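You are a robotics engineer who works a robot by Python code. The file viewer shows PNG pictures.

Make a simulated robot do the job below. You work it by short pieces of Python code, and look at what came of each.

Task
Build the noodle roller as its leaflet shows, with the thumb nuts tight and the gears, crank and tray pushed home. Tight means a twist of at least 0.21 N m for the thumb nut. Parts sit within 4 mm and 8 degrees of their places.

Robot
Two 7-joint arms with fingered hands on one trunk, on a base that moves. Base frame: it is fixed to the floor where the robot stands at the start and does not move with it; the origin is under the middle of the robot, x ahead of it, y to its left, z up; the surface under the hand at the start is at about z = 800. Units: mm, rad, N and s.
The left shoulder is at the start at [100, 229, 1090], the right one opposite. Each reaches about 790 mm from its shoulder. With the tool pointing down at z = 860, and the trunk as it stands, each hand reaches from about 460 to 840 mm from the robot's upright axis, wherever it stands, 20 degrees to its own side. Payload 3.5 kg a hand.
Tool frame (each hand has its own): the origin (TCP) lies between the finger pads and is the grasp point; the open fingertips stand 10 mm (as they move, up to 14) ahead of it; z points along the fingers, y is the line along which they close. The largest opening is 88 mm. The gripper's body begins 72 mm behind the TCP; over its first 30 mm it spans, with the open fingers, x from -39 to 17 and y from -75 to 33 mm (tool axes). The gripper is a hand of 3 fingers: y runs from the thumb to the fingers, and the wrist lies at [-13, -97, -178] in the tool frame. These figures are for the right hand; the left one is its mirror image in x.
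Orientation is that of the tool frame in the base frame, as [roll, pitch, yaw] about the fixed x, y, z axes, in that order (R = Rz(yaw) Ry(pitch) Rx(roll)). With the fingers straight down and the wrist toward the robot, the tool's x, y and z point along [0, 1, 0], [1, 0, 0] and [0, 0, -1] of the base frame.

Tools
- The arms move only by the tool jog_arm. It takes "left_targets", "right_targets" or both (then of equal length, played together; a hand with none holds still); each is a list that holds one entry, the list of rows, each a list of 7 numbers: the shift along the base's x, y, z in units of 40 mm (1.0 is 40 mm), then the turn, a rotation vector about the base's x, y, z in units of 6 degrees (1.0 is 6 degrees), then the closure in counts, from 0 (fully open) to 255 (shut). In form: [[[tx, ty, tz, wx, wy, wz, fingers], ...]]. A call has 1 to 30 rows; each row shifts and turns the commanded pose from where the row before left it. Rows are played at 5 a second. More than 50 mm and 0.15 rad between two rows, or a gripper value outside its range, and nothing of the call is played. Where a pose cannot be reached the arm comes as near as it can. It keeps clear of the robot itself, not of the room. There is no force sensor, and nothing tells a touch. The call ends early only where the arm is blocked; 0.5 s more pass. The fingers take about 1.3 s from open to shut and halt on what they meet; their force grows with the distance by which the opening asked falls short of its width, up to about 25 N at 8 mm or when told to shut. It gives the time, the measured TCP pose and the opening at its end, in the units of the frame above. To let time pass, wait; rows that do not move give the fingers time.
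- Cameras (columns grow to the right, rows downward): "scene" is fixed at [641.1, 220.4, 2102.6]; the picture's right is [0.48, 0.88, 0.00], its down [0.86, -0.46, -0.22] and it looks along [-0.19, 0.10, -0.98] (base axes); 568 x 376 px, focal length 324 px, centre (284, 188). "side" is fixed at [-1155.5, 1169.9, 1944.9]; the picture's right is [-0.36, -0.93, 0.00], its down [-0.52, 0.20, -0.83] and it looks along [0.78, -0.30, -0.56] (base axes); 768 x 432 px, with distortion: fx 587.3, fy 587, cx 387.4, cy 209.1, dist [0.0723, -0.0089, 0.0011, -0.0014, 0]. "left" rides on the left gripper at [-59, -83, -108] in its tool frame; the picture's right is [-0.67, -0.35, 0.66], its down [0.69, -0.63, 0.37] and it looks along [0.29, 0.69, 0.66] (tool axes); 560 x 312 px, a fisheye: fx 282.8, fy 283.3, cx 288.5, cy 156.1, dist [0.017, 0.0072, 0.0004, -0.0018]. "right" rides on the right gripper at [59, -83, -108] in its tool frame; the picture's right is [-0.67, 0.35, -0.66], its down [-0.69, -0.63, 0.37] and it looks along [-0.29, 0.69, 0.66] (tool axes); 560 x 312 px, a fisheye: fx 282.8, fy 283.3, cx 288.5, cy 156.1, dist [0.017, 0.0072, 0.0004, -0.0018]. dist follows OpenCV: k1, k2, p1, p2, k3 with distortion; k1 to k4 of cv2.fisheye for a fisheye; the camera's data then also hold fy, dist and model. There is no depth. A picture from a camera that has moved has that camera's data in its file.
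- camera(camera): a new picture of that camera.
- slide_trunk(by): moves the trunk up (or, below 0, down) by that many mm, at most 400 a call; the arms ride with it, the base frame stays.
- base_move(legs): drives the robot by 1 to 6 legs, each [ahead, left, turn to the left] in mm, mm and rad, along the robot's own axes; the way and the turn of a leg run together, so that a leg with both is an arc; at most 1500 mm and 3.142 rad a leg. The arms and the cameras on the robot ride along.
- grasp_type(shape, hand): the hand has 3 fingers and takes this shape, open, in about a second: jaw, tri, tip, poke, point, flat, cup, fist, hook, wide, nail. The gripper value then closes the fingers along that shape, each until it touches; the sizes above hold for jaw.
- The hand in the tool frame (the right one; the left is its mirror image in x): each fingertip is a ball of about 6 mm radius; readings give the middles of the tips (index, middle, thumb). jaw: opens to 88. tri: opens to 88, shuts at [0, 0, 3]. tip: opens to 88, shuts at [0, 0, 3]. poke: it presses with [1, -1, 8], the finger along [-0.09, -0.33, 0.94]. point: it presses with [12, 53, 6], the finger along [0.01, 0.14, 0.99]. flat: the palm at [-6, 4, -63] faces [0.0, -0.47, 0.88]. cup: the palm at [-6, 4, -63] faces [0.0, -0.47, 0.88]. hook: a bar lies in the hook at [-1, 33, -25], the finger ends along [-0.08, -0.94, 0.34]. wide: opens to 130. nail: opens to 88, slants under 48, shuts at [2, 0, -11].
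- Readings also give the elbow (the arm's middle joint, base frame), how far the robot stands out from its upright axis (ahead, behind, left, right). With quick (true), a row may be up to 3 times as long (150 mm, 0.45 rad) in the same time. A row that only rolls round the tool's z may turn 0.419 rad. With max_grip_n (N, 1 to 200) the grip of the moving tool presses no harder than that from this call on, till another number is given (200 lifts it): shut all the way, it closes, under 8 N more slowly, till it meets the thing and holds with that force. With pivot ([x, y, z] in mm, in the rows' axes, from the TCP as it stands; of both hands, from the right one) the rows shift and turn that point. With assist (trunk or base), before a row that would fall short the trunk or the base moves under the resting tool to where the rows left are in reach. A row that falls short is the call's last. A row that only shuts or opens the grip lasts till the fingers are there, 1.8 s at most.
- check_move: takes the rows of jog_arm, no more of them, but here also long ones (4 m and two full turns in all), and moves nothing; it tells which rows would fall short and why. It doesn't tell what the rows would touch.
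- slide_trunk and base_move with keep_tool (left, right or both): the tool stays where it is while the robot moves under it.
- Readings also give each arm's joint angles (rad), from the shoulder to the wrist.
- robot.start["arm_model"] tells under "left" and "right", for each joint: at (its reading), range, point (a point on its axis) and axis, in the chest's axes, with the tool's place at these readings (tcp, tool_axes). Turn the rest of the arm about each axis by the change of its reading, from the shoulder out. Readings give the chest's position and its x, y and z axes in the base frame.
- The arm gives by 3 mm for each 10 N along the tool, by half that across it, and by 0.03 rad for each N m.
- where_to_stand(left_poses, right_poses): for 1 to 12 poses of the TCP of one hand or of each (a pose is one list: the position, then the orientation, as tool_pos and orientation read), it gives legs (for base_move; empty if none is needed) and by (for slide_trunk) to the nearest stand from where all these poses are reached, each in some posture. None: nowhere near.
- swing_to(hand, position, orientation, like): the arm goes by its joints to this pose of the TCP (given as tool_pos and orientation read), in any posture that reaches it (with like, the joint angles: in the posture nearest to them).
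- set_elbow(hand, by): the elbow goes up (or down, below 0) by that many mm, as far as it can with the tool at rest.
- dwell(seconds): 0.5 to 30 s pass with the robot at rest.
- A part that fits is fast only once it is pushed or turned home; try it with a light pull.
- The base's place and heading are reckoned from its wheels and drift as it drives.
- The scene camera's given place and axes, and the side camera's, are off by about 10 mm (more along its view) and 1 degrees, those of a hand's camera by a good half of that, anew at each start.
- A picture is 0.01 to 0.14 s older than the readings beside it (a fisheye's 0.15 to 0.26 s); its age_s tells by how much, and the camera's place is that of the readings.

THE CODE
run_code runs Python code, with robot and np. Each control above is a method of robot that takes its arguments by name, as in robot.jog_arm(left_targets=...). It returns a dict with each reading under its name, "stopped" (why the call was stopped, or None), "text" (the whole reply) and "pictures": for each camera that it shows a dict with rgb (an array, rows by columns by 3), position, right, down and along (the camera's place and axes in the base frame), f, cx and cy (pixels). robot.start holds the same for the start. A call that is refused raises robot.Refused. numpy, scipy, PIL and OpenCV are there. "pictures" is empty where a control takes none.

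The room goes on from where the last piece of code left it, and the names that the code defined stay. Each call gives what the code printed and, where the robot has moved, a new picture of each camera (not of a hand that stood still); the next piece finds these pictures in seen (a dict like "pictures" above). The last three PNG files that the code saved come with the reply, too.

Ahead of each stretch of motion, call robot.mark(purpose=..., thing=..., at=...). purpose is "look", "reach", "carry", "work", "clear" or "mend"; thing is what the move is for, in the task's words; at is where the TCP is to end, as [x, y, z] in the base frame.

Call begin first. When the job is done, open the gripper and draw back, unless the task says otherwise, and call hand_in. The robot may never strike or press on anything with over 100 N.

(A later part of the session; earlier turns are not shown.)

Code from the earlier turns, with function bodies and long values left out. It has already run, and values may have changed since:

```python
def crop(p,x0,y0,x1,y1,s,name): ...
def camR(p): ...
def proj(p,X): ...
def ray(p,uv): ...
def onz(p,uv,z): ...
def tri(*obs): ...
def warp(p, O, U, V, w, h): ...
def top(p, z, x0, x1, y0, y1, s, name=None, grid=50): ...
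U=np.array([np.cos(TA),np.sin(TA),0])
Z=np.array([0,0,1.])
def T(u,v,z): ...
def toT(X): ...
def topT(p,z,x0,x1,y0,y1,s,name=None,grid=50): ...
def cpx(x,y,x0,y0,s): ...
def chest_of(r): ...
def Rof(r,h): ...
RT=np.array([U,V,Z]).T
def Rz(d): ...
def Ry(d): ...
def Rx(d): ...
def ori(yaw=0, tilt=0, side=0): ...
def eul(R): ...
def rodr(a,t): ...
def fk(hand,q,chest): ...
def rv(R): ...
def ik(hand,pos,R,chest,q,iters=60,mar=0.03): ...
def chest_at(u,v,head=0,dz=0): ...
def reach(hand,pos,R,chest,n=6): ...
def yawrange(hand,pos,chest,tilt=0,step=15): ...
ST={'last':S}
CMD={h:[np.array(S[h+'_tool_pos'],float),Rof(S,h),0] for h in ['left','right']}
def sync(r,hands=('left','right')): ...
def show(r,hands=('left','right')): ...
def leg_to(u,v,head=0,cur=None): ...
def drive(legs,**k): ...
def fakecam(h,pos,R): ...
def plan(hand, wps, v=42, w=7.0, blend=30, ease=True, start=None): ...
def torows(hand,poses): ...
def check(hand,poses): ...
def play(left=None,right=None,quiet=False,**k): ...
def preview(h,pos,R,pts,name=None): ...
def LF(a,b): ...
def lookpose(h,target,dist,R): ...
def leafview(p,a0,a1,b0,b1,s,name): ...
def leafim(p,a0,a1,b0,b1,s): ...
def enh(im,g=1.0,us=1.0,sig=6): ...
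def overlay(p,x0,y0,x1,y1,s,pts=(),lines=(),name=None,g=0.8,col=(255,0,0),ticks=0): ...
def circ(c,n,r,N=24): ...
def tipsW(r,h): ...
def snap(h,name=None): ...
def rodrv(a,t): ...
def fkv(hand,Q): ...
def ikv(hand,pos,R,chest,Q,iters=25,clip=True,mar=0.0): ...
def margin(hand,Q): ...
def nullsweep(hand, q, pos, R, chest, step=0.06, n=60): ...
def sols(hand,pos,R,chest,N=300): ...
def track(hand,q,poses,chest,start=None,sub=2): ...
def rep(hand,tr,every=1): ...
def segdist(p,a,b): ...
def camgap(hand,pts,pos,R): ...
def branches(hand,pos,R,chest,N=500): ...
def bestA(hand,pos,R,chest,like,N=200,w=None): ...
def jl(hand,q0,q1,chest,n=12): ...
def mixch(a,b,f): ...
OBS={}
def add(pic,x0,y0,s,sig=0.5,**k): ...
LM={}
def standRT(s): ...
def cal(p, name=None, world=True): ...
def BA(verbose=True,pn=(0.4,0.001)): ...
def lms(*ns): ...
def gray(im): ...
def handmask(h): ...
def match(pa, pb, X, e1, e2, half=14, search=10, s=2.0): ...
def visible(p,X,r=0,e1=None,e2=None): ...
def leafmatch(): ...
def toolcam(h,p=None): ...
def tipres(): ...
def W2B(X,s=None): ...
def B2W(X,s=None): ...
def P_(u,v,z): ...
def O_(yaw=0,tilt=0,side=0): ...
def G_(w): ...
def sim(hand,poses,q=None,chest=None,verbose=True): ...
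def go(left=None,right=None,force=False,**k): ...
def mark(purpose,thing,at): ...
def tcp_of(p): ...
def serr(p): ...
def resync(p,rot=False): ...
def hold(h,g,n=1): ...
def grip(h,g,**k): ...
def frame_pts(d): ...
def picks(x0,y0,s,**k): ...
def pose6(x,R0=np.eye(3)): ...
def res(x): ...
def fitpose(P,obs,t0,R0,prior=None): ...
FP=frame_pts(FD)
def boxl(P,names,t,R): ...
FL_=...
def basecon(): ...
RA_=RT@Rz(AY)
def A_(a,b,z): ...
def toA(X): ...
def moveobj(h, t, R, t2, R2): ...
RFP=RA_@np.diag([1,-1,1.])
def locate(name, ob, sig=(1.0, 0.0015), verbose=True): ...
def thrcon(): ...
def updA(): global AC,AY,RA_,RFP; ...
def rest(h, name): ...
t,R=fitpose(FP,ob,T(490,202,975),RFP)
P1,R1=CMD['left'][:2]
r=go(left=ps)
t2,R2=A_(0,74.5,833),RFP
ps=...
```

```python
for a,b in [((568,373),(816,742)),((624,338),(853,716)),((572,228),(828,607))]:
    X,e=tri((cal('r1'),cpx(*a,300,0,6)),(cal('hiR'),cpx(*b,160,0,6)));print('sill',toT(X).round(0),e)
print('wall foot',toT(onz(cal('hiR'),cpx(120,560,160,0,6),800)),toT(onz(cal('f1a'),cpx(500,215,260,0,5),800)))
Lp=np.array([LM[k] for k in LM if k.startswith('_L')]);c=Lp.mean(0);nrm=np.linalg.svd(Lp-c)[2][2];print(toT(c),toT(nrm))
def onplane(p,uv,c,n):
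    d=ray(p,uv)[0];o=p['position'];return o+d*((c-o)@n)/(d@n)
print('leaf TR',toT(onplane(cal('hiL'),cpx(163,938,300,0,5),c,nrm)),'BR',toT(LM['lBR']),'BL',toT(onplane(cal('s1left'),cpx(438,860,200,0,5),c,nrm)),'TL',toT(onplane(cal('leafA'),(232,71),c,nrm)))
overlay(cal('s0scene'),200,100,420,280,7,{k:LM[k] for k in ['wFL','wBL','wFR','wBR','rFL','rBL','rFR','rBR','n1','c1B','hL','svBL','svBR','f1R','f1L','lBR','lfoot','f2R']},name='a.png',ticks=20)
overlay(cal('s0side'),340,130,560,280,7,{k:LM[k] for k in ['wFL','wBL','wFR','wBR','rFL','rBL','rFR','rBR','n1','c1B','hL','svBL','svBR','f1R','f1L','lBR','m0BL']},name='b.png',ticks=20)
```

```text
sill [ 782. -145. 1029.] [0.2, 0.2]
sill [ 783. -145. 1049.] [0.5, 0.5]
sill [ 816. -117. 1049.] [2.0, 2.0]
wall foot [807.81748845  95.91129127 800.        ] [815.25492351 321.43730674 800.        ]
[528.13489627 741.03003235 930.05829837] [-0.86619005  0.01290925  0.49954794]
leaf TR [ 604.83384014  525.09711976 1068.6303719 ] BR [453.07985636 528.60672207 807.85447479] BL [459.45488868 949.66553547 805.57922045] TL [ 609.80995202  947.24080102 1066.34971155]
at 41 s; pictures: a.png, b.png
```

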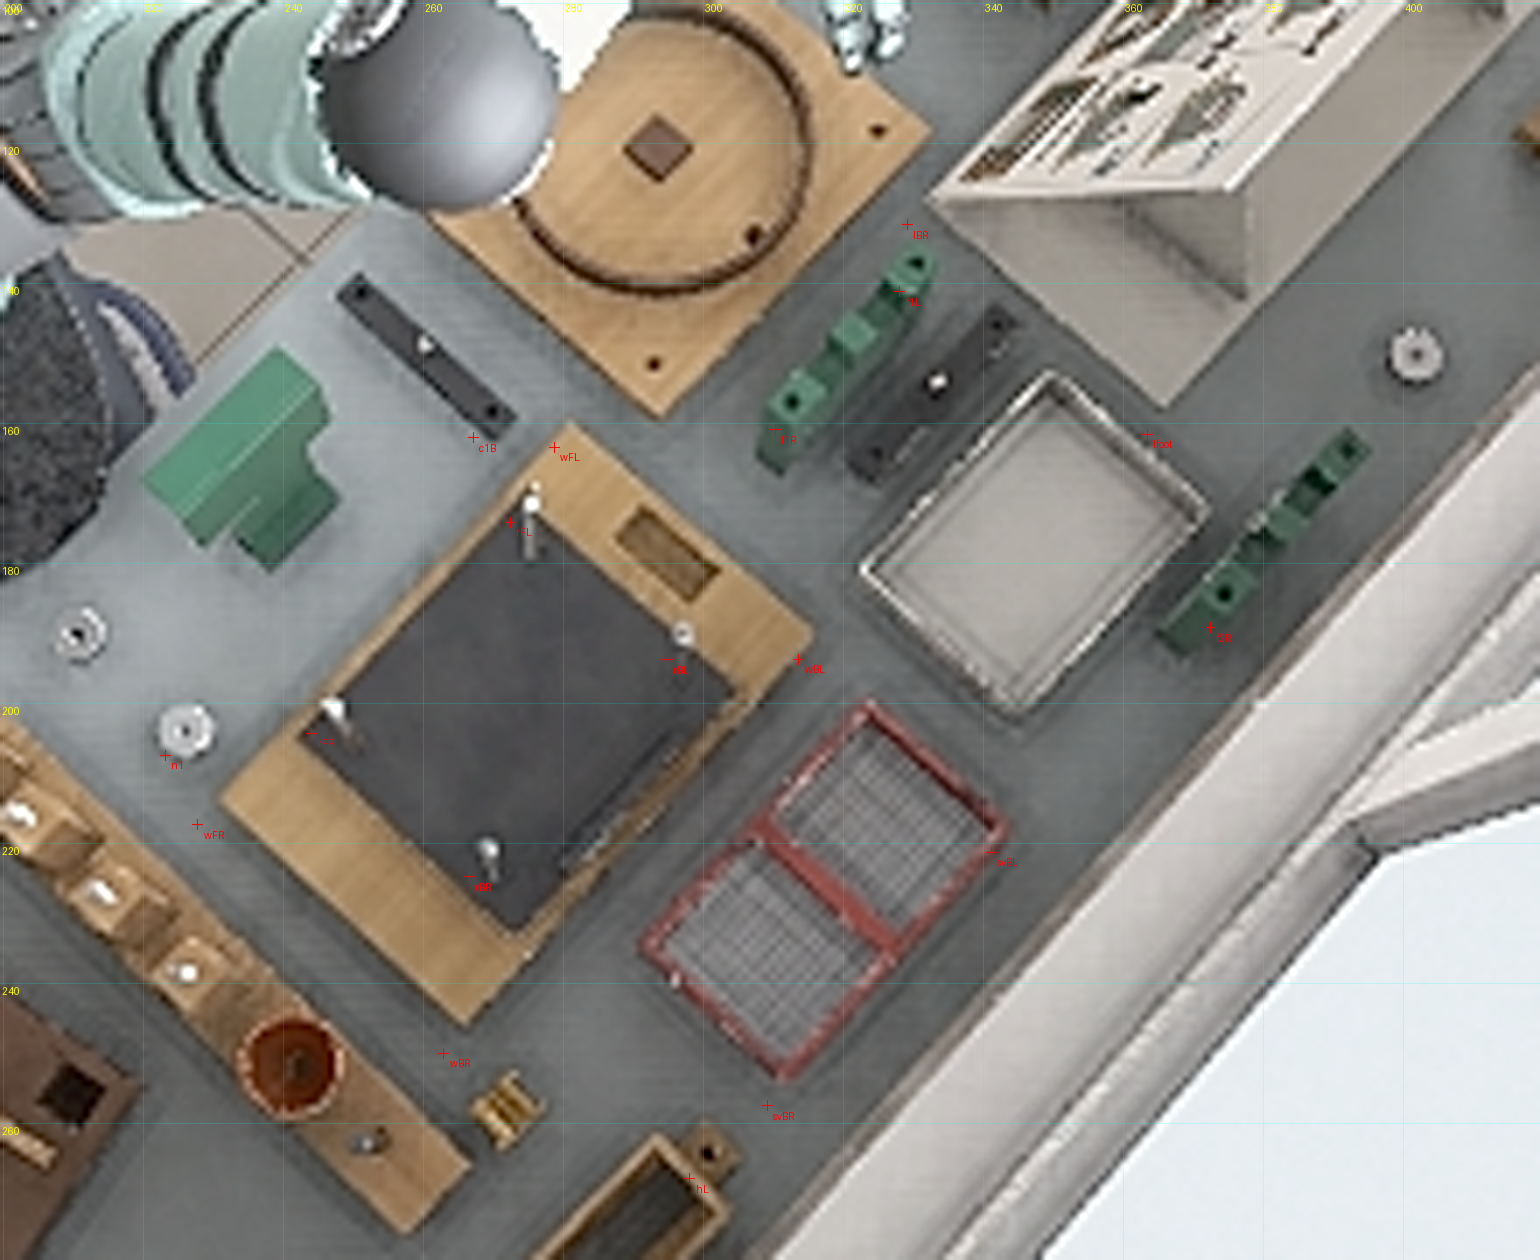

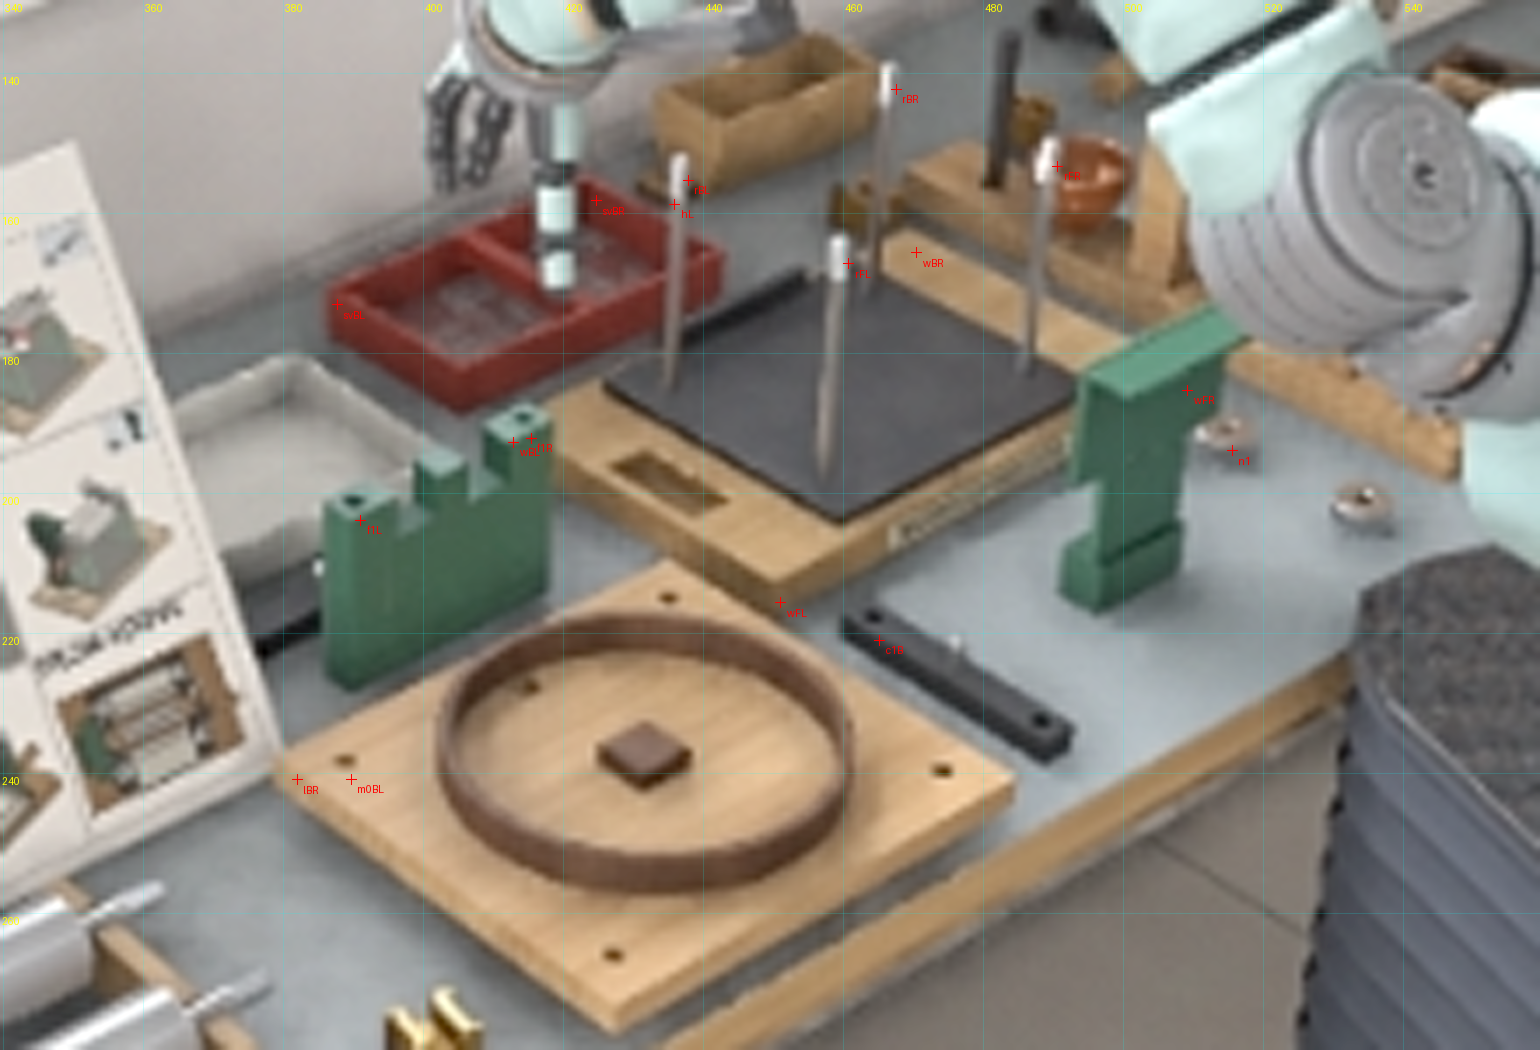

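```python
add('s0scene',200,100,7,0.4,wFL=(571,420),wBL=(816,635),wFR=(218,798),wBR=(466,1027),rFL=(531,502),rBL=(683,633),rFR=(332,707),rBR=(488,849),n1=(186,731),c1B=(493,411),hL=(708,1153),svBL=(1013,829),svBR=(785,1083),f1R=(792,401),f1L=(917,263),lBR=(928,201),lfoot=(1167,408),f2R=(1225,594),f2L=(1348,450),m0BL=(878,131),c2P=(938,382),c2L=(998,325),c2R=(877,454),n2=(78,634),c1F=(360,292))
add('s0side',340,130,7,0.5,wFL=(773,585),wBR=(907,229),rFL=(840,239),rBL=(681,157),rFR=(1049,142),rBR=(889,66),n1=(1225,430),c1B=(874,616),svBL=(325,289),f1R=(524,417),f1L=(354,501),m0BL=(345,761),c1F=(1041,720),n2=(1362,497),pFL=(839,516),pBL=(601,383))
add('s0side',270,120,5,0.5,nL=(126,935));add('s0scene',170,20,4,0.5,nL=(808,138),lTR=(828,428),lTL=(1118,108));add('s1left',200,0,5,nL=(591,972),lBL=(438,860))
add('s0side',220,140,7,0.5,lBL=(318,1100),lTR=(913,70),lTL=(48,397));add('hiL',300,0,5,lTR=(163,938));OBS[('leafA','lTL')]=(np.array([232,71.]),1.0);add('hiR',0,0,5,n2=(321,1481),hR=(1130,847))
BA(1,pn=(0.9,0.0015));updA();lms('nL','n1','n2','c1B','c1F','c2L','c2R','c2P','f2L','f2R','lTL','lTR','lBL','lBR','lfoot','hL')
def obox(c,half,R=None): return (np.array(c,float),np.array(half,float),RA_ if R is None else R)
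def abox(u0,u1,v0,v1,z0,z1): return obox(T((u0+u1)/2,(v0+v1)/2,(z0+z1)/2),[(u1-u0)/2,(v1-v0)/2,(z1-z0)/2])
lc=(LM['lTL']+LM['lTR']+LM['lBL']+LM['lBR'])/4
ROOM={'leaflet':obox(lc,[3,212,153],RA_@Ry(30)),'leafback':abox(520,645,610,880,800,960),'wall':abox(812,900,-1500,2000,0,2500),'sill':abox(777,830,-150,920,1028,1050),'table':abox(205,812,-850,1050,760,800),
'guard':abox(262,325,65,185,800,945),'mill':abox(200,428,340,590,800,860),'rack':abox(240,640,-130,-70,800,830),'posts':abox(260,495,-125,-80,800,962),'rackpin':abox(590,605,-108,-92,800,905),'rollers':abox(280,425,655,880,800,870),
'tray':abox(580,710,325,505,800,828),'sieve':abox(630,745,75,270,800,835),'hopper':abox(700,770,-145,35,800,850),'millbase':abox(245,525,-460,-165,800,850),'leaf2':obox(T(670,-600,930),[3,212,153],RA_@Ry(30)),'wood':obox(A_(0,0,813),[95,150,20]),'frameL':obox(A_(0,74.5,882),[65,10,50])}
for a in(-54,54):
    for b in(-74.5,74.5): ROOM['rod%d%d'%(a,b)]=obox(A_(a,b,900),[4,4,67])
def sdf(X,b):
    d=np.abs((X-b[0])@b[2])-b[1];return np.linalg.norm(np.maximum(d,0),axis=-1)+np.minimum(d.max(-1),0)
def handsph(h,g):
    w=88*(1-g/255);y=w/2+6;sx=1 if h=='right' else -1;o=[]
    for x in(5,-9):
        for f in np.linspace(0,1,4): o.append(('fing',[x*sx,y*(1-f)+(27+0.52*y)*f,3-33*f],6+3*f))
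        o.append(('fing',[x*sx,(27+0.52*y+32)/2,-48],10));o.append(('knuck',[x*sx,32,-64],12))
    for f in np.linspace(0,1,5): o.append(('thumb',[0,-y*(1-f)-(24+0.35*y)*f,3-50*f],6+6*f))
    o+=[('thumb',[0,-38,-72],20),('palm',[-9*sx,5,-85],27),('palm',[-11*sx,-20,-95],28),('palm',[-11*sx,-45,-112],38),('cam',[59*sx,-83,-108],24),('cam',[40*sx,-85,-135],15)]
    return [a[0] for a in o],np.array([a[1] for a in o],float),np.array([a[2] for a in o],float)
def spheres(h,P,R,g,pts):
    n,X,r_=handsph(h,g);X=X@R.T+P;n=list(n);X=list(X);r_=list(r_)
    for nm,a,b,ra,k in(('upper',1,3,55,5),('fore',3,4,50,2),('fore',4,5,45,5),('wrist',5,6,46,2)):
        for f in np.linspace(0,1,k): n.append(nm);X.append(pts[a]*(1-f)+pts[b]*f);r_.append(ra)
    return n,np.array(X),np.array(r_)
def clear(h,poses,q=None,chest=None,skip=(),n=5,held=None,stand=None,verbose=True):
    chest=chest or chest_of(ST['last']);q=ST['last'][h+'_joint angles'] if q is None else q
    tr=track(h,q,poses,chest);best={}
    for i,((P,R,g),(qq,pts,e)) in enumerate(zip(poses,tr)):
        nm,X,r_=spheres(h,P,R,g,pts)
        if held is not None: X=np.vstack([X,held@R.T+P]);r_=np.r_[r_,np.zeros(len(held))];nm=nm+['held']*len(held)
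        X=B2W(X,stand)
        for k,b in ROOM.items():
            if k in skip: continue
            d=sdf(X,b)-r_;j=d.argmin()
            if k not in best or d[j]<best[k][0]: best[k]=(round(float(d[j])),nm[j],i)
    out=sorted(best.items(),key=lambda a:a[1][0])[:n]
    if verbose: print('  clear:',out)
    return out
for yw,tl,sd_ in [(1,0,0),(1,10,0),(1,10,15),(1,10,25),(1,0,25),(1,10,-15)]:
    R=O_(yw,tl,sd_);G=P_(741,482,867)
    ps=plan('left',[(P_(491,202,1010),O_(-90),G_(45)),(P_(560,330,1030),O_(-45,tl/2,sd_/2)),(G-R[:,2]*70,R),(G,R)]);print(yw,tl,sd_,toT(R[:,2]).round(2));sim('left',ps);clear('left',ps,skip=['frameL','rod5474','rod-5474','wood'])
```

```text
chi2/n 0.2 822
left dt(tool) [  4.9 -11.4   3. ] +- [0.6 0.6 0.9] dr [-0.29 -0.42 -0.04] +- [0.08 0.09 0.07]
right dt(tool) [-4.5  5.7  4.4] +- [1.  1.1 1. ] dr [ 0.15 -0.13 -0.03] +- [0.14 0.14 0.11]
scene [-3.7  9.1 -0.7] [ 0.24  0.29 -0.19]
side [-4.1  1.3  6.1] [ 0.22 -0.23 -0.31]
stand 0 [ 0.5 -1.9] -0.47 +- [1.2 1.2]
f1j 11 rms 0.89 [('wFR', [1.3, -1.4]), ('n1', [1.2, -1.3])] (array([-0.6,  0. ,  0.4]), array([-0.05, -0.  ,  0.16]))
A [493.3 126.7 966.7] 0.81 [ 54.3  74.5 966.7]
nL [356.7 913.  817.5]
n1 [356.1  -8.4 816.2]
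n2 [270.3 -10.2 815.9]
c1B [354.5 250.1 815.6]
c1F [245.8 252.1 816.9]
c2L [539.5 492.6 816.7]
c2R [539.4 384.8 816.9]
c2P [539.4 438.5 831.6]
f2L [737.3 535.3 902.7]
f2R [740.2 427.8 900.4]
lTL [ 606.   945.8 1066.2]
lTR [ 607.   526.3 1065.7]
lBL [457.6 949.  806.3]
lBR [453.8 529.3 805.4]
lfoot [645.9 526.8 804.5]
hL [735.3  21.4 808.9]
1 0 0 [ 0.  0. -1.]
left ok rows 19 min margin 0.45 j4 row 18 err 0.1 camgap 93 max dq 0.22 elbow zmin 1013 end elb [ 360.  536. 1052.] q [ 1.64  0.57 -1.09  0.49  1.5  -1.1   0.63]
  clear: [('leaflet', (-24, 'fore', 18)), ('sill', (10, 'palm', 16)), ('wall', (17, 'fing', 18)), ('tray', (30, 'thumb', 18)), ('table', (58, 'fing', 18))]
1 10 0 [ 0.17  0.   -0.98]
left ok rows 19 min margin 0.69 j5 row 3 err 0.0 camgap 93 max dq 0.16 elbow zmin 1013 end elb [ 344.  590. 1031.] q [ 1.51  0.73 -1.04  0.88  1.19 -1.    0.9 ]
  clear: [('leaflet', (-29, 'fore', 18)), ('wall', (23, 'fing', 18)), ('tray', (25, 'thumb', 18)), ('sill', (32, 'palm', 16)), ('leafback', (48, 'fore', 18))]
1 10 15 [ 0.17  0.26 -0.95]
left ok rows 19 min margin 0.69 j5 row 2 err 0.0 camgap 93 max dq 0.16 elbow zmin 1013 end elb [ 352.  566. 1038.] q [ 1.57  0.66 -1.14  0.85  1.06 -1.14  0.96]
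  clear: [('leaflet', (7, 'fore', 18)), ('wall', (23, 'fing', 18)), ('tray', (26, 'thumb', 18)), ('sill', (33, 'palm', 16)), ('table', (53, 'thumb', 18))]
1 10 25 [ 0.17  0.42 -0.89]
left ok rows 19 min margin 0.69 j5 row 2 err 0.0 camgap 93 max dq 0.17 elbow zmin 1013 end elb [ 357.  547. 1039.] q [ 1.6   0.6  -1.22  0.81  0.99 -1.22  0.97]
  clear: [('leaflet', (21, 'fore', 18)), ('wall', (23, 'fing', 18)), ('tray', (26, 'thumb', 18)), ('sill', (36, 'palm', 16)), ('table', (54, 'thumb', 18))]
1 0 25 [-0.01  0.42 -0.91]
left ok rows 19 min margin 0.16 j4 row 17 err 0.6 camgap 93 max dq 0.50 elbow zmin 1014 end elb [ 361.  454. 1055.] q [ 1.74  0.32 -1.27  0.2   1.26 -1.16  0.62]
  clear: [('sill', (15, 'palm', 16)), ('wall', (17, 'fing', 18)), ('tray', (30, 'thumb', 18)), ('leaflet', (49, 'fore', 18)), ('table', (56, 'fing', 18))]
1 10 -15 [ 0.18 -0.25 -0.95]
left ok rows 19 min margin 0.67 j5 row 3 err 0.0 camgap 93 max dq 0.16 elbow zmin 1013 end elb [ 336.  607. 1020.] q [ 1.44  0.76 -0.95  0.86  1.38 -0.87  0.79]
  clear: [('leaflet', (-41, 'wrist', 16)), ('wall', (23, 'fing', 18)), ('leafback', (24, 'fore', 18)), ('tray', (26, 'thumb', 18)), ('sill', (34, 'knuck', 16))]
at 41 s; pictures: none, as the robot has not moved
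```

```python
F2=T(739,481.6,800);RF2=RT@Rz(1.5)@np.array([[0,1,0],[1,0,0],[0,0,1.]]).T
for tl,sd_ in [(4,15),(4,20),(6,18),(6,22),(8,22)]:
    R=O_(1.5,tl,sd_);G=P_(739,481.6,867)
    ps=plan('left',[(P_(491,202,1010),O_(-90),G_(45)),(P_(600,350,1000),O_(-30,tl+8,sd_)),(G-R[:,2]*70,R),(G,R)]);print(tl,sd_);ok,q=sim('left',ps);clear('left',ps,skip=['frameL','rod5474','rod-5474','wood'])
    P1,R1=moveobj('left',F2,RF2,A_(0,-74.5,832),RFP)
    D=RFP@RF2.T;P1=A_(0,-74.5,832)+D@(G-F2);R1=D@R
    ps=plan('left',[(G+Z*45-U*30,R),(P_(620,330,1030),Rz(-30)@R),(P1+Z*170,R1),(P1,R1)],start=[G,R,200]);sim('left',ps,q);clear('left',ps,q)
```

```text
4 15
left ok rows 19 min margin 0.64 j4 row 18 err 0.0 camgap 93 max dq 0.24 elbow zmin 1014 end elb [ 359.  539. 1043.] q [ 1.61  0.57 -1.1   0.67  1.16 -1.21  0.85]
  clear: [('leaflet', (11, 'fore', 18)), ('wall', (21, 'fing', 18)), ('sill', (21, 'palm', 16)), ('tray', (28, 'thumb', 18)), ('table', (56, 'thumb', 18))]
left ok rows 21 min margin 0.56 j2 row 20 err 0.0 camgap 97 max dq 0.20 elbow zmin 1013 end elb [ 348.  419. 1013.] q [ 1.62  0.15 -0.94  1.18  1.55 -1.23 -0.06]
  clear: [('rod-54-74', (13, 'palm', 20)), ('leaflet', (14, 'fore', 0)), ('rod54-74', (36, 'fing', 18)), ('rod-5474', (38, 'cam', 20)), ('wall', (40, 'fing', 0))]
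4 20
left ok rows 20 min margin 0.61 j4 row 19 err 0.0 camgap 93 max dq 0.25 elbow zmin 1013 end elb [ 360.  527. 1044.] q [ 1.63  0.54 -1.13  0.65  1.12 -1.24  0.86]
  clear: [('leaflet', (20, 'fore', 19)), ('wall', (21, 'fing', 19)), ('sill', (23, 'palm', 17)), ('tray', (28, 'thumb', 19)), ('table', (56, 'thumb', 19))]
left ok rows 21 min margin 0.57 j2 row 20 err 0.0 camgap 98 max dq 0.21 elbow zmin 1010 end elb [ 348.  425. 1010.] q [ 1.6   0.17 -0.97  1.25  1.44 -1.2  -0.03]
  clear: [('rod-54-74', (6, 'palm', 20)), ('leaflet', (24, 'fore', 0)), ('rod54-74', (37, 'fing', 20)), ('wall', (40, 'fing', 0)), ('rod-5474', (40, 'cam', 20))]
6 18
left ok rows 20 min margin 0.70 j5 row 2 err 0.0 camgap 93 max dq 0.22 elbow zmin 1013 end elb [ 357.  543. 1039.] q [ 1.59  0.58 -1.1   0.74  1.08 -1.23  0.9 ]
  clear: [('leaflet', (14, 'fore', 19)), ('wall', (22, 'fing', 19)), ('sill', (27, 'palm', 17)), ('tray', (27, 'thumb', 19)), ('table', (55, 'thumb', 19))]
left ok rows 21 min margin 0.58 j2 row 20 err 0.0 camgap 98 max dq 0.19 elbow zmin 1005 end elb [ 348.  428. 1005.] q [ 1.58  0.17 -0.94  1.24  1.48 -1.18 -0.07]
  clear: [('rod-54-74', (9, 'palm', 20)), ('leaflet', (20, 'fore', 0)), ('rod-5474', (35, 'cam', 20)), ('rod54-74', (37, 'fing', 20)), ('wall', (41, 'fing', 0))]
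6 22
left ok rows 20 min margin 0.68 j4 row 19 err 0.0 camgap 93 max dq 0.23 elbow zmin 1013 end elb [ 359.  534. 1039.] q [ 1.61  0.56 -1.13  0.71  1.05 -1.25  0.9 ]
  clear: [('leaflet', (21, 'fore', 19)), ('wall', (22, 'fing', 19)), ('sill', (28, 'palm', 17)), ('tray', (28, 'thumb', 19)), ('table', (55, 'thumb', 19))]
left ok rows 21 min margin 0.59 j2 row 20 err 0.0 camgap 99 max dq 0.20 elbow zmin 1003 end elb [ 348.  432. 1003.] q [ 1.58  0.19 -0.97  1.3   1.39 -1.16 -0.04]
  clear: [('rod-54-74', (3, 'palm', 20)), ('leaflet', (26, 'fore', 0)), ('rod-5474', (36, 'fore', 20)), ('rod54-74', (37, 'fing', 20)), ('frameL', (40, 'cam', 20))]
8 22
left ok rows 20 min margin 0.70 j5 row 2 err 0.0 camgap 93 max dq 0.22 elbow zmin 1013 end elb [ 357.  544. 1034.] q [ 1.58  0.58 -1.1   0.78  0.99 -1.25  0.93]
  clear: [('leaflet', (19, 'fore', 19)), ('wall', (23, 'fing', 19)), ('tray', (27, 'thumb', 19)), ('sill', (32, 'palm', 17)), ('table', (55, 'thumb', 19))]
left ok rows 21 min margin 0.60 j2 row 20 err 0.0 camgap 99 max dq 0.19 elbow zmin 997 end elb [348. 437. 997.] q [ 1.55  0.2  -0.95  1.31  1.39 -1.13 -0.07]
  clear: [('rod-54-74', (3, 'palm', 20)), ('leaflet', (25, 'fore', 0)), ('rod-5474', (32, 'fore', 20)), ('frameL', (35, 'cam', 20)), ('rod54-74', (37, 'fing', 20))]
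at 41 s; pictures: none, as the robot has not moved
```

```python
mark('clear','side frame',CMD['left'][0]+Z*100)
P1,R1=CMD['left'][:2]
r=play(left=[(P1,R1,G_(45))],max_grip_n=13,quiet=True)
RG2=O_(1.5,5,17);G2=P_(739,481.6,867)
mark('reach','second side frame',G2)
ps=plan('left',[(P1+Z*105,R1),(P_(600,345,1005),O_(-30,12,17)),(G2-RG2[:,2]*72,RG2)],blend=45)
clear('left',ps[2:]);r=go(left=ps)
rest('left','f2a')
overlay(cal('f2a'),180,0,560,312,4,{k:LM[k] for k in ['svBL','svBR','f2R','f2L','lfoot']},[boxl(FP,l,F2,RF2) for l in FL_]+[circ(RF2@FP[k]+F2,Z,4.5) for k in['hR','hL']],name='a.png',g=0.6)
```

```text
clear: [('sill', (19, 'palm', 14)), ('wall', (28, 'fing', 14)), ('rod5474', (36, 'fing', 2)), ('leaflet', (45, 'fore', 14)), ('rod-5474', (53, 'fing', 0))]
left ok rows 17 min margin 0.75 j4 row 16 err 0.0 camgap 98 max dq 0.25 elbow zmin 1009 end elb [ 362.  538. 1070.] q [ 1.69  0.6  -1.03  0.78  1.18 -1.42  0.92]
t 46.6 stopped None base [-128.2, 231.6, 0.318] chest [-82.2, 246.3, 1068.0]
left T [732.1 462.2 937.5] err [-1.1  1.7  1.9] rot err [ 0.24  0.04 -0.01] w 44.1 elb [ 360.  547. 1071.] q [ 1.68  0.62 -1.03  0.83  1.18 -1.45  0.95]
left settled [732.7 461.9 938. ] err [-0.6  1.4  2.4] [0.31 0.01 0.06]
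at 47 s; pictures: scene, left, side, a.png
```

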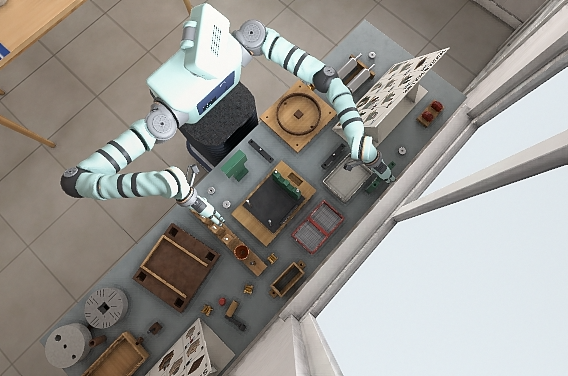

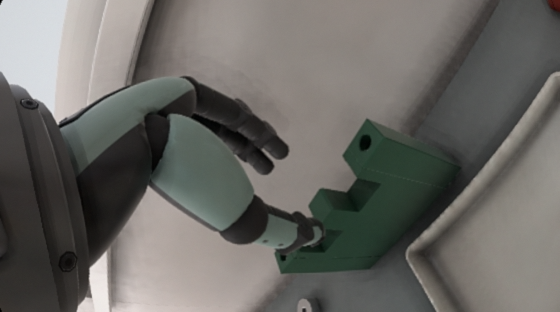

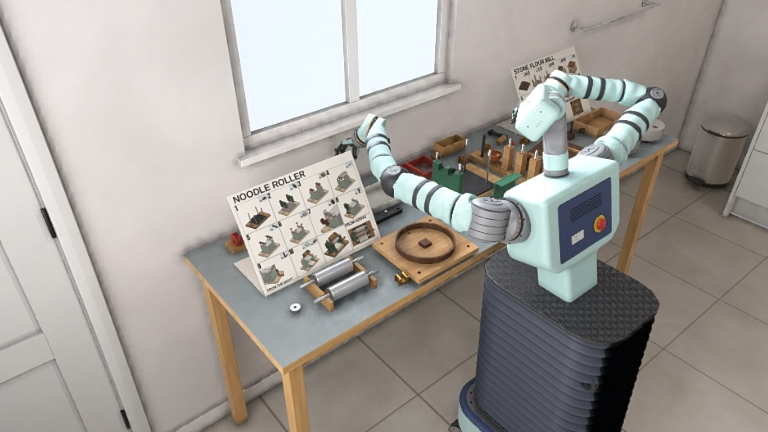

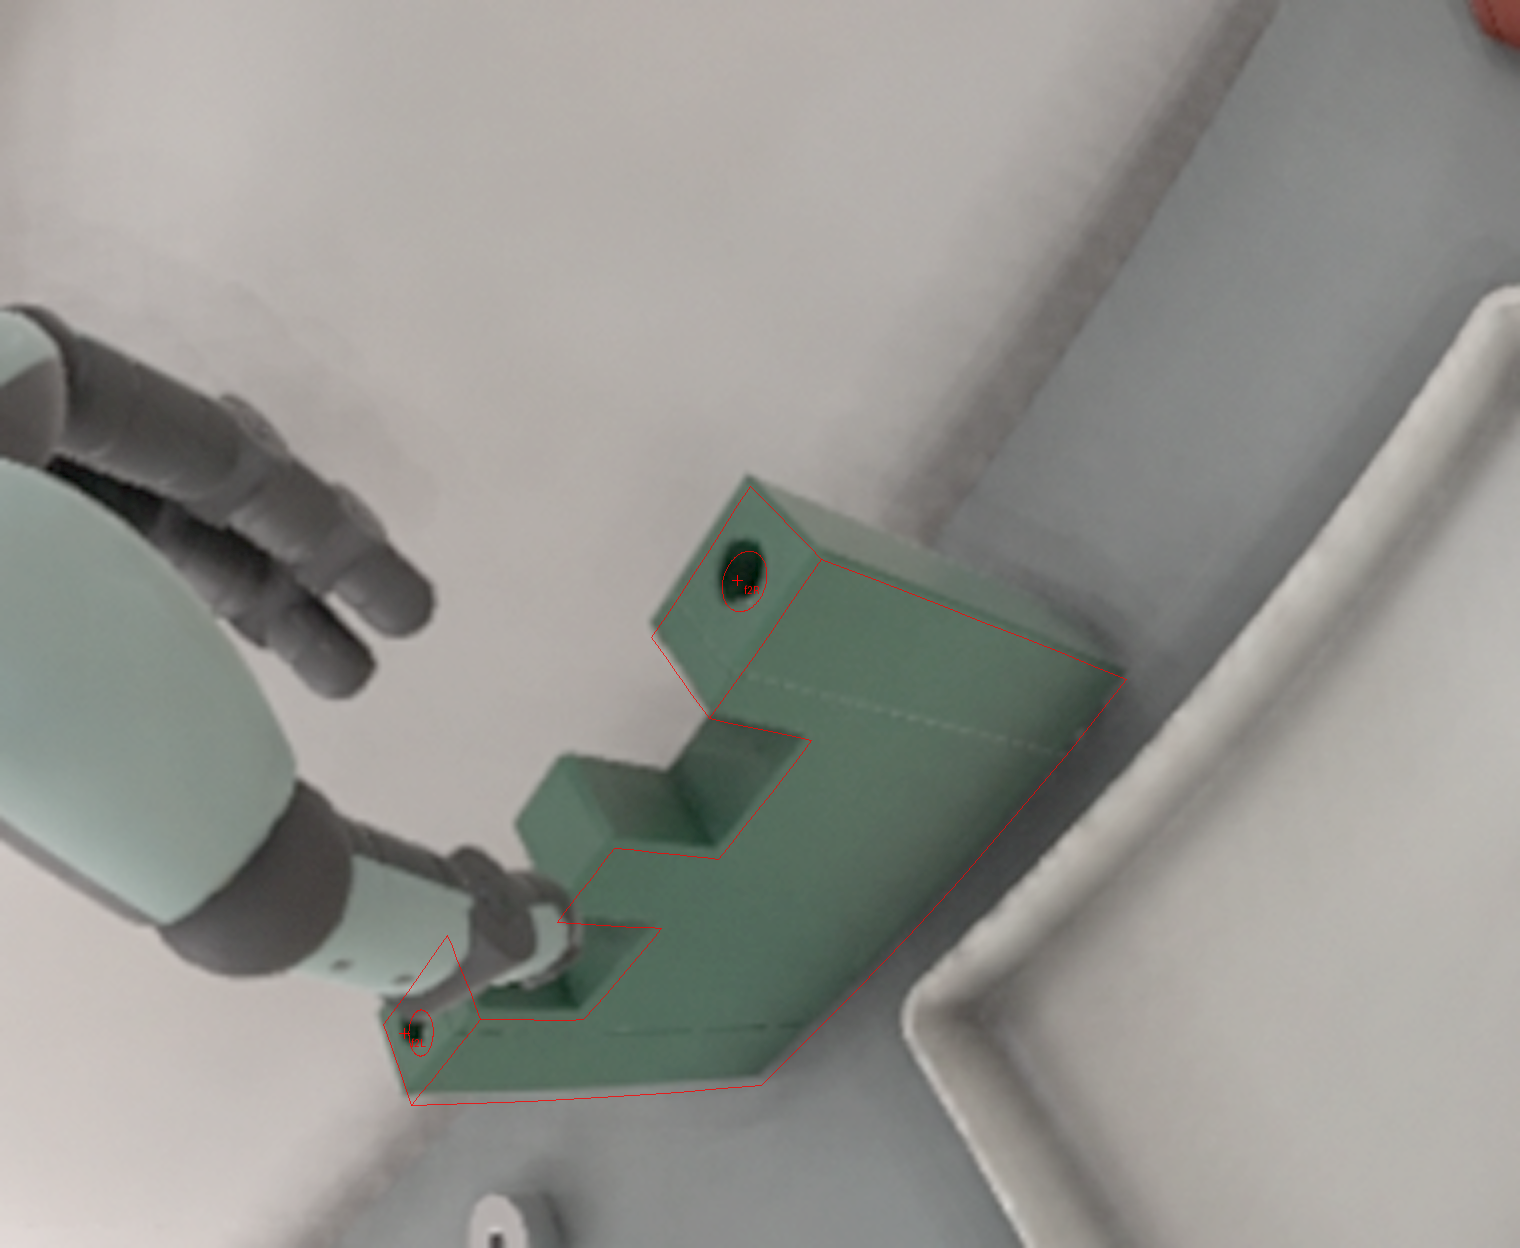

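```python
ob={'f2a':picks(180,0,4,tFR=(822,553),tBR=(748,473),hR=(742,572),tiFR=(709,715),tiBR=(649,623),soFR=(813,735),siFR=(718,851),mFR=(614,846),mBR=(567,753),mBL=(513,825),bFR=(1129,673),bFL=(759,1076),tFL=(405,1095),soFL=(581,1010),siFL=(660,925))}
t,R=fitpose(FP,ob,F2,RF2,prior=lambda t,R:np.r_[(t[2]-800.5)/0.5,R[:2,2]/0.002])
F2,RF2=t,R
def armover(cam,h,box,s,name):
    p=dict(robot.camera(camera=cam)['pictures'][cam]);p['cam']=cam;p=cal(p);r=ST['last']
    P,R,pts,_=fk(h,r[h+'_joint angles'],chest_of(r));pts=pts+(np.array(r[h+'_tool_pos'])-P)*np.linspace(0.3,1,7)[:,None]
    n,X,r_=spheres(h,CMD[h][0],CMD[h][1],CMD[h][2],pts);X=B2W(X)
    overlay(p,*box,s,[],[circ(x,x-p['position'],a) for x,a in zip(X,r_)]+[[LM['lBR'],LM['lTR'],LM['lTL']]],name=name)
armover('scene','left',(290,50,420,200),8,'a.png');armover('side','left',(310,90,450,230),8,'b.png')
```

```text
rms 0.62 max 1.65 t [739.9 480.4 800.8] sd [0.2 0.2 0.2] [0.05 0.06 0.17]
[[-0.012  1.    -0.   ]
 [ 1.     0.012  0.   ]
 [-0.     0.     1.   ]]
at 47 s; pictures: a.png, b.png
```

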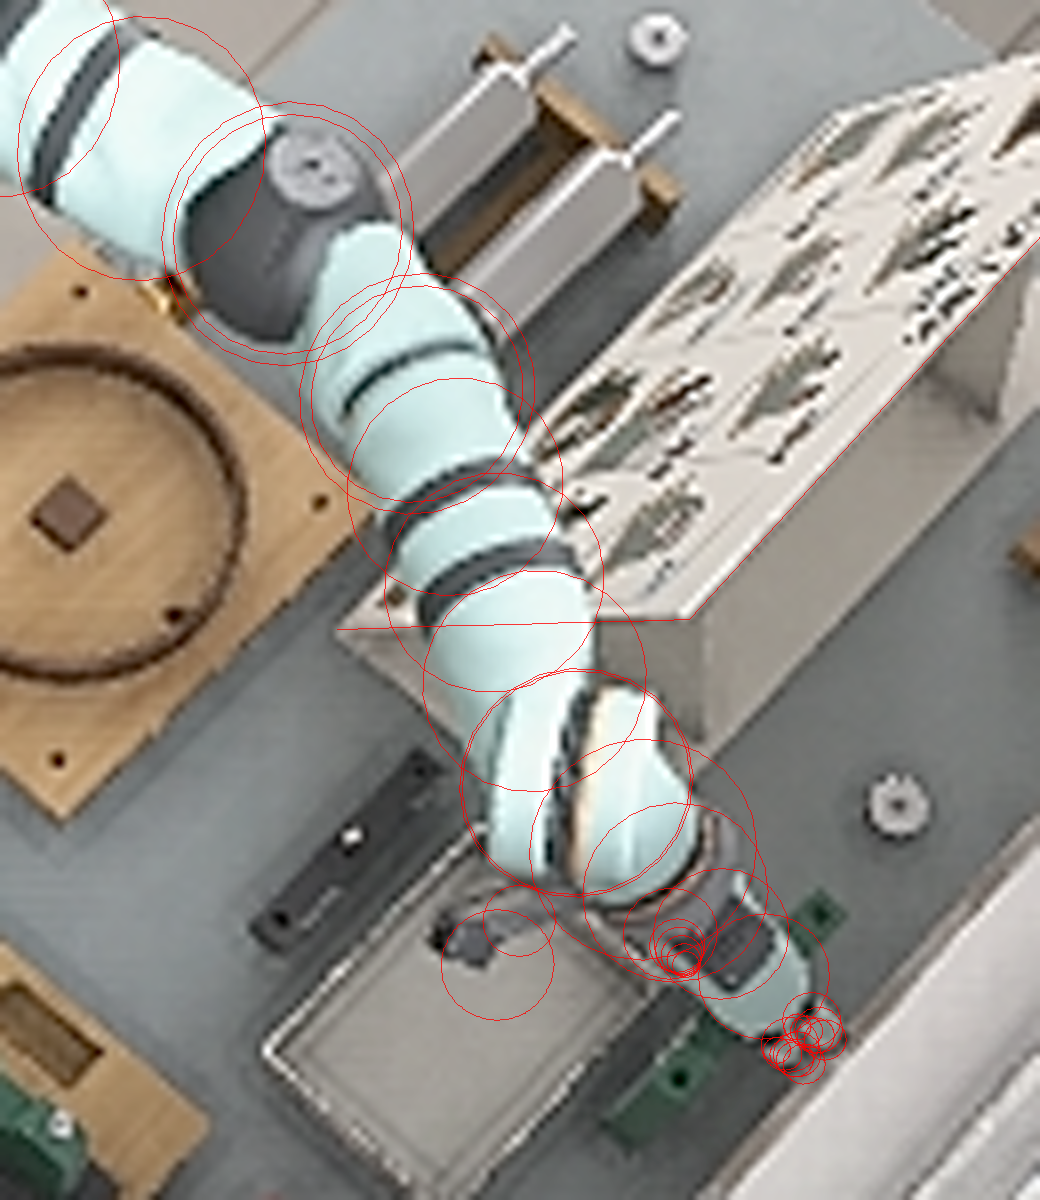

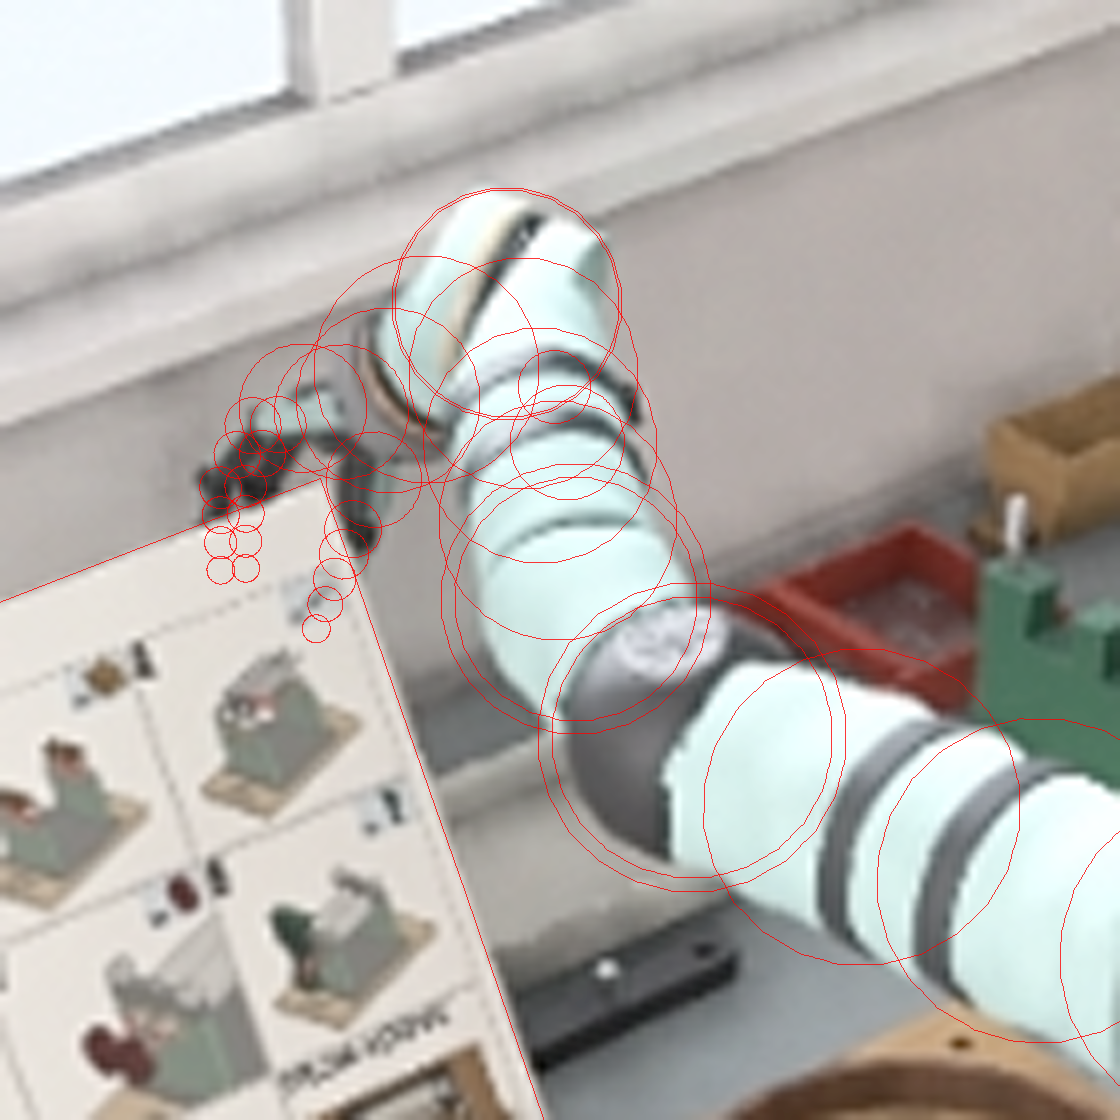

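```python
RG2=O_(0.7,5,17);G2=P_(739.9,480.4,867)-T(-0.8,1.4,1.5)
ps=plan('left',[(G2,RG2,G_(40))],v=22);clear('left',ps)
r=go(left=ps+[(G2,RG2,255)],max_grip_n=13);print(r['left_fingertips'])
rest('left','f2g')
overlay(cal('f2g'),180,0,560,312,4,{k:LM[k] for k in ['svBL','f2R','f2L']},[boxl(FP,l,F2,RF2) for l in FL_]+[circ(RF2@FP[k]+F2,Z,4.5) for k in['hR','hL']],name='a.png',g=0.6)
```

```text
clear: [('leaflet', (12, 'fore', 4)), ('sill', (20, 'palm', 0)), ('wall', (21, 'fing', 4)), ('tray', (27, 'thumb', 4)), ('table', (54, 'thumb', 4))]
left ok rows 6 min margin 0.68 j4 row 4 err 0.0 camgap 102 max dq 0.05 elbow zmin 1037 end elb [ 360.  540. 1037.] q [ 1.59  0.57 -1.07  0.71  1.1  -1.23  0.86]
t 49.5 stopped None base [-128.2, 231.6, 0.318] chest [-82.0, 246.4, 1067.9]
left T [741.2 480.8 866. ] err [0.5 1.8 0.5] rot err [0.3  0.26 0.29] w 15.7 elb [ 357.  542. 1037.] q [ 1.59  0.58 -1.05  0.72  1.09 -1.25  0.87]
[[-5.0, 11.9, 3.1], [8.6, 12.4, 2.3], [0.3, -16.0, 1.8]]
left settled [743.  479.5 866. ] err [2.3 0.5 0.5] [0.36 0.2  0.26]
at 49 s; pictures: scene, left, side, a.png
```

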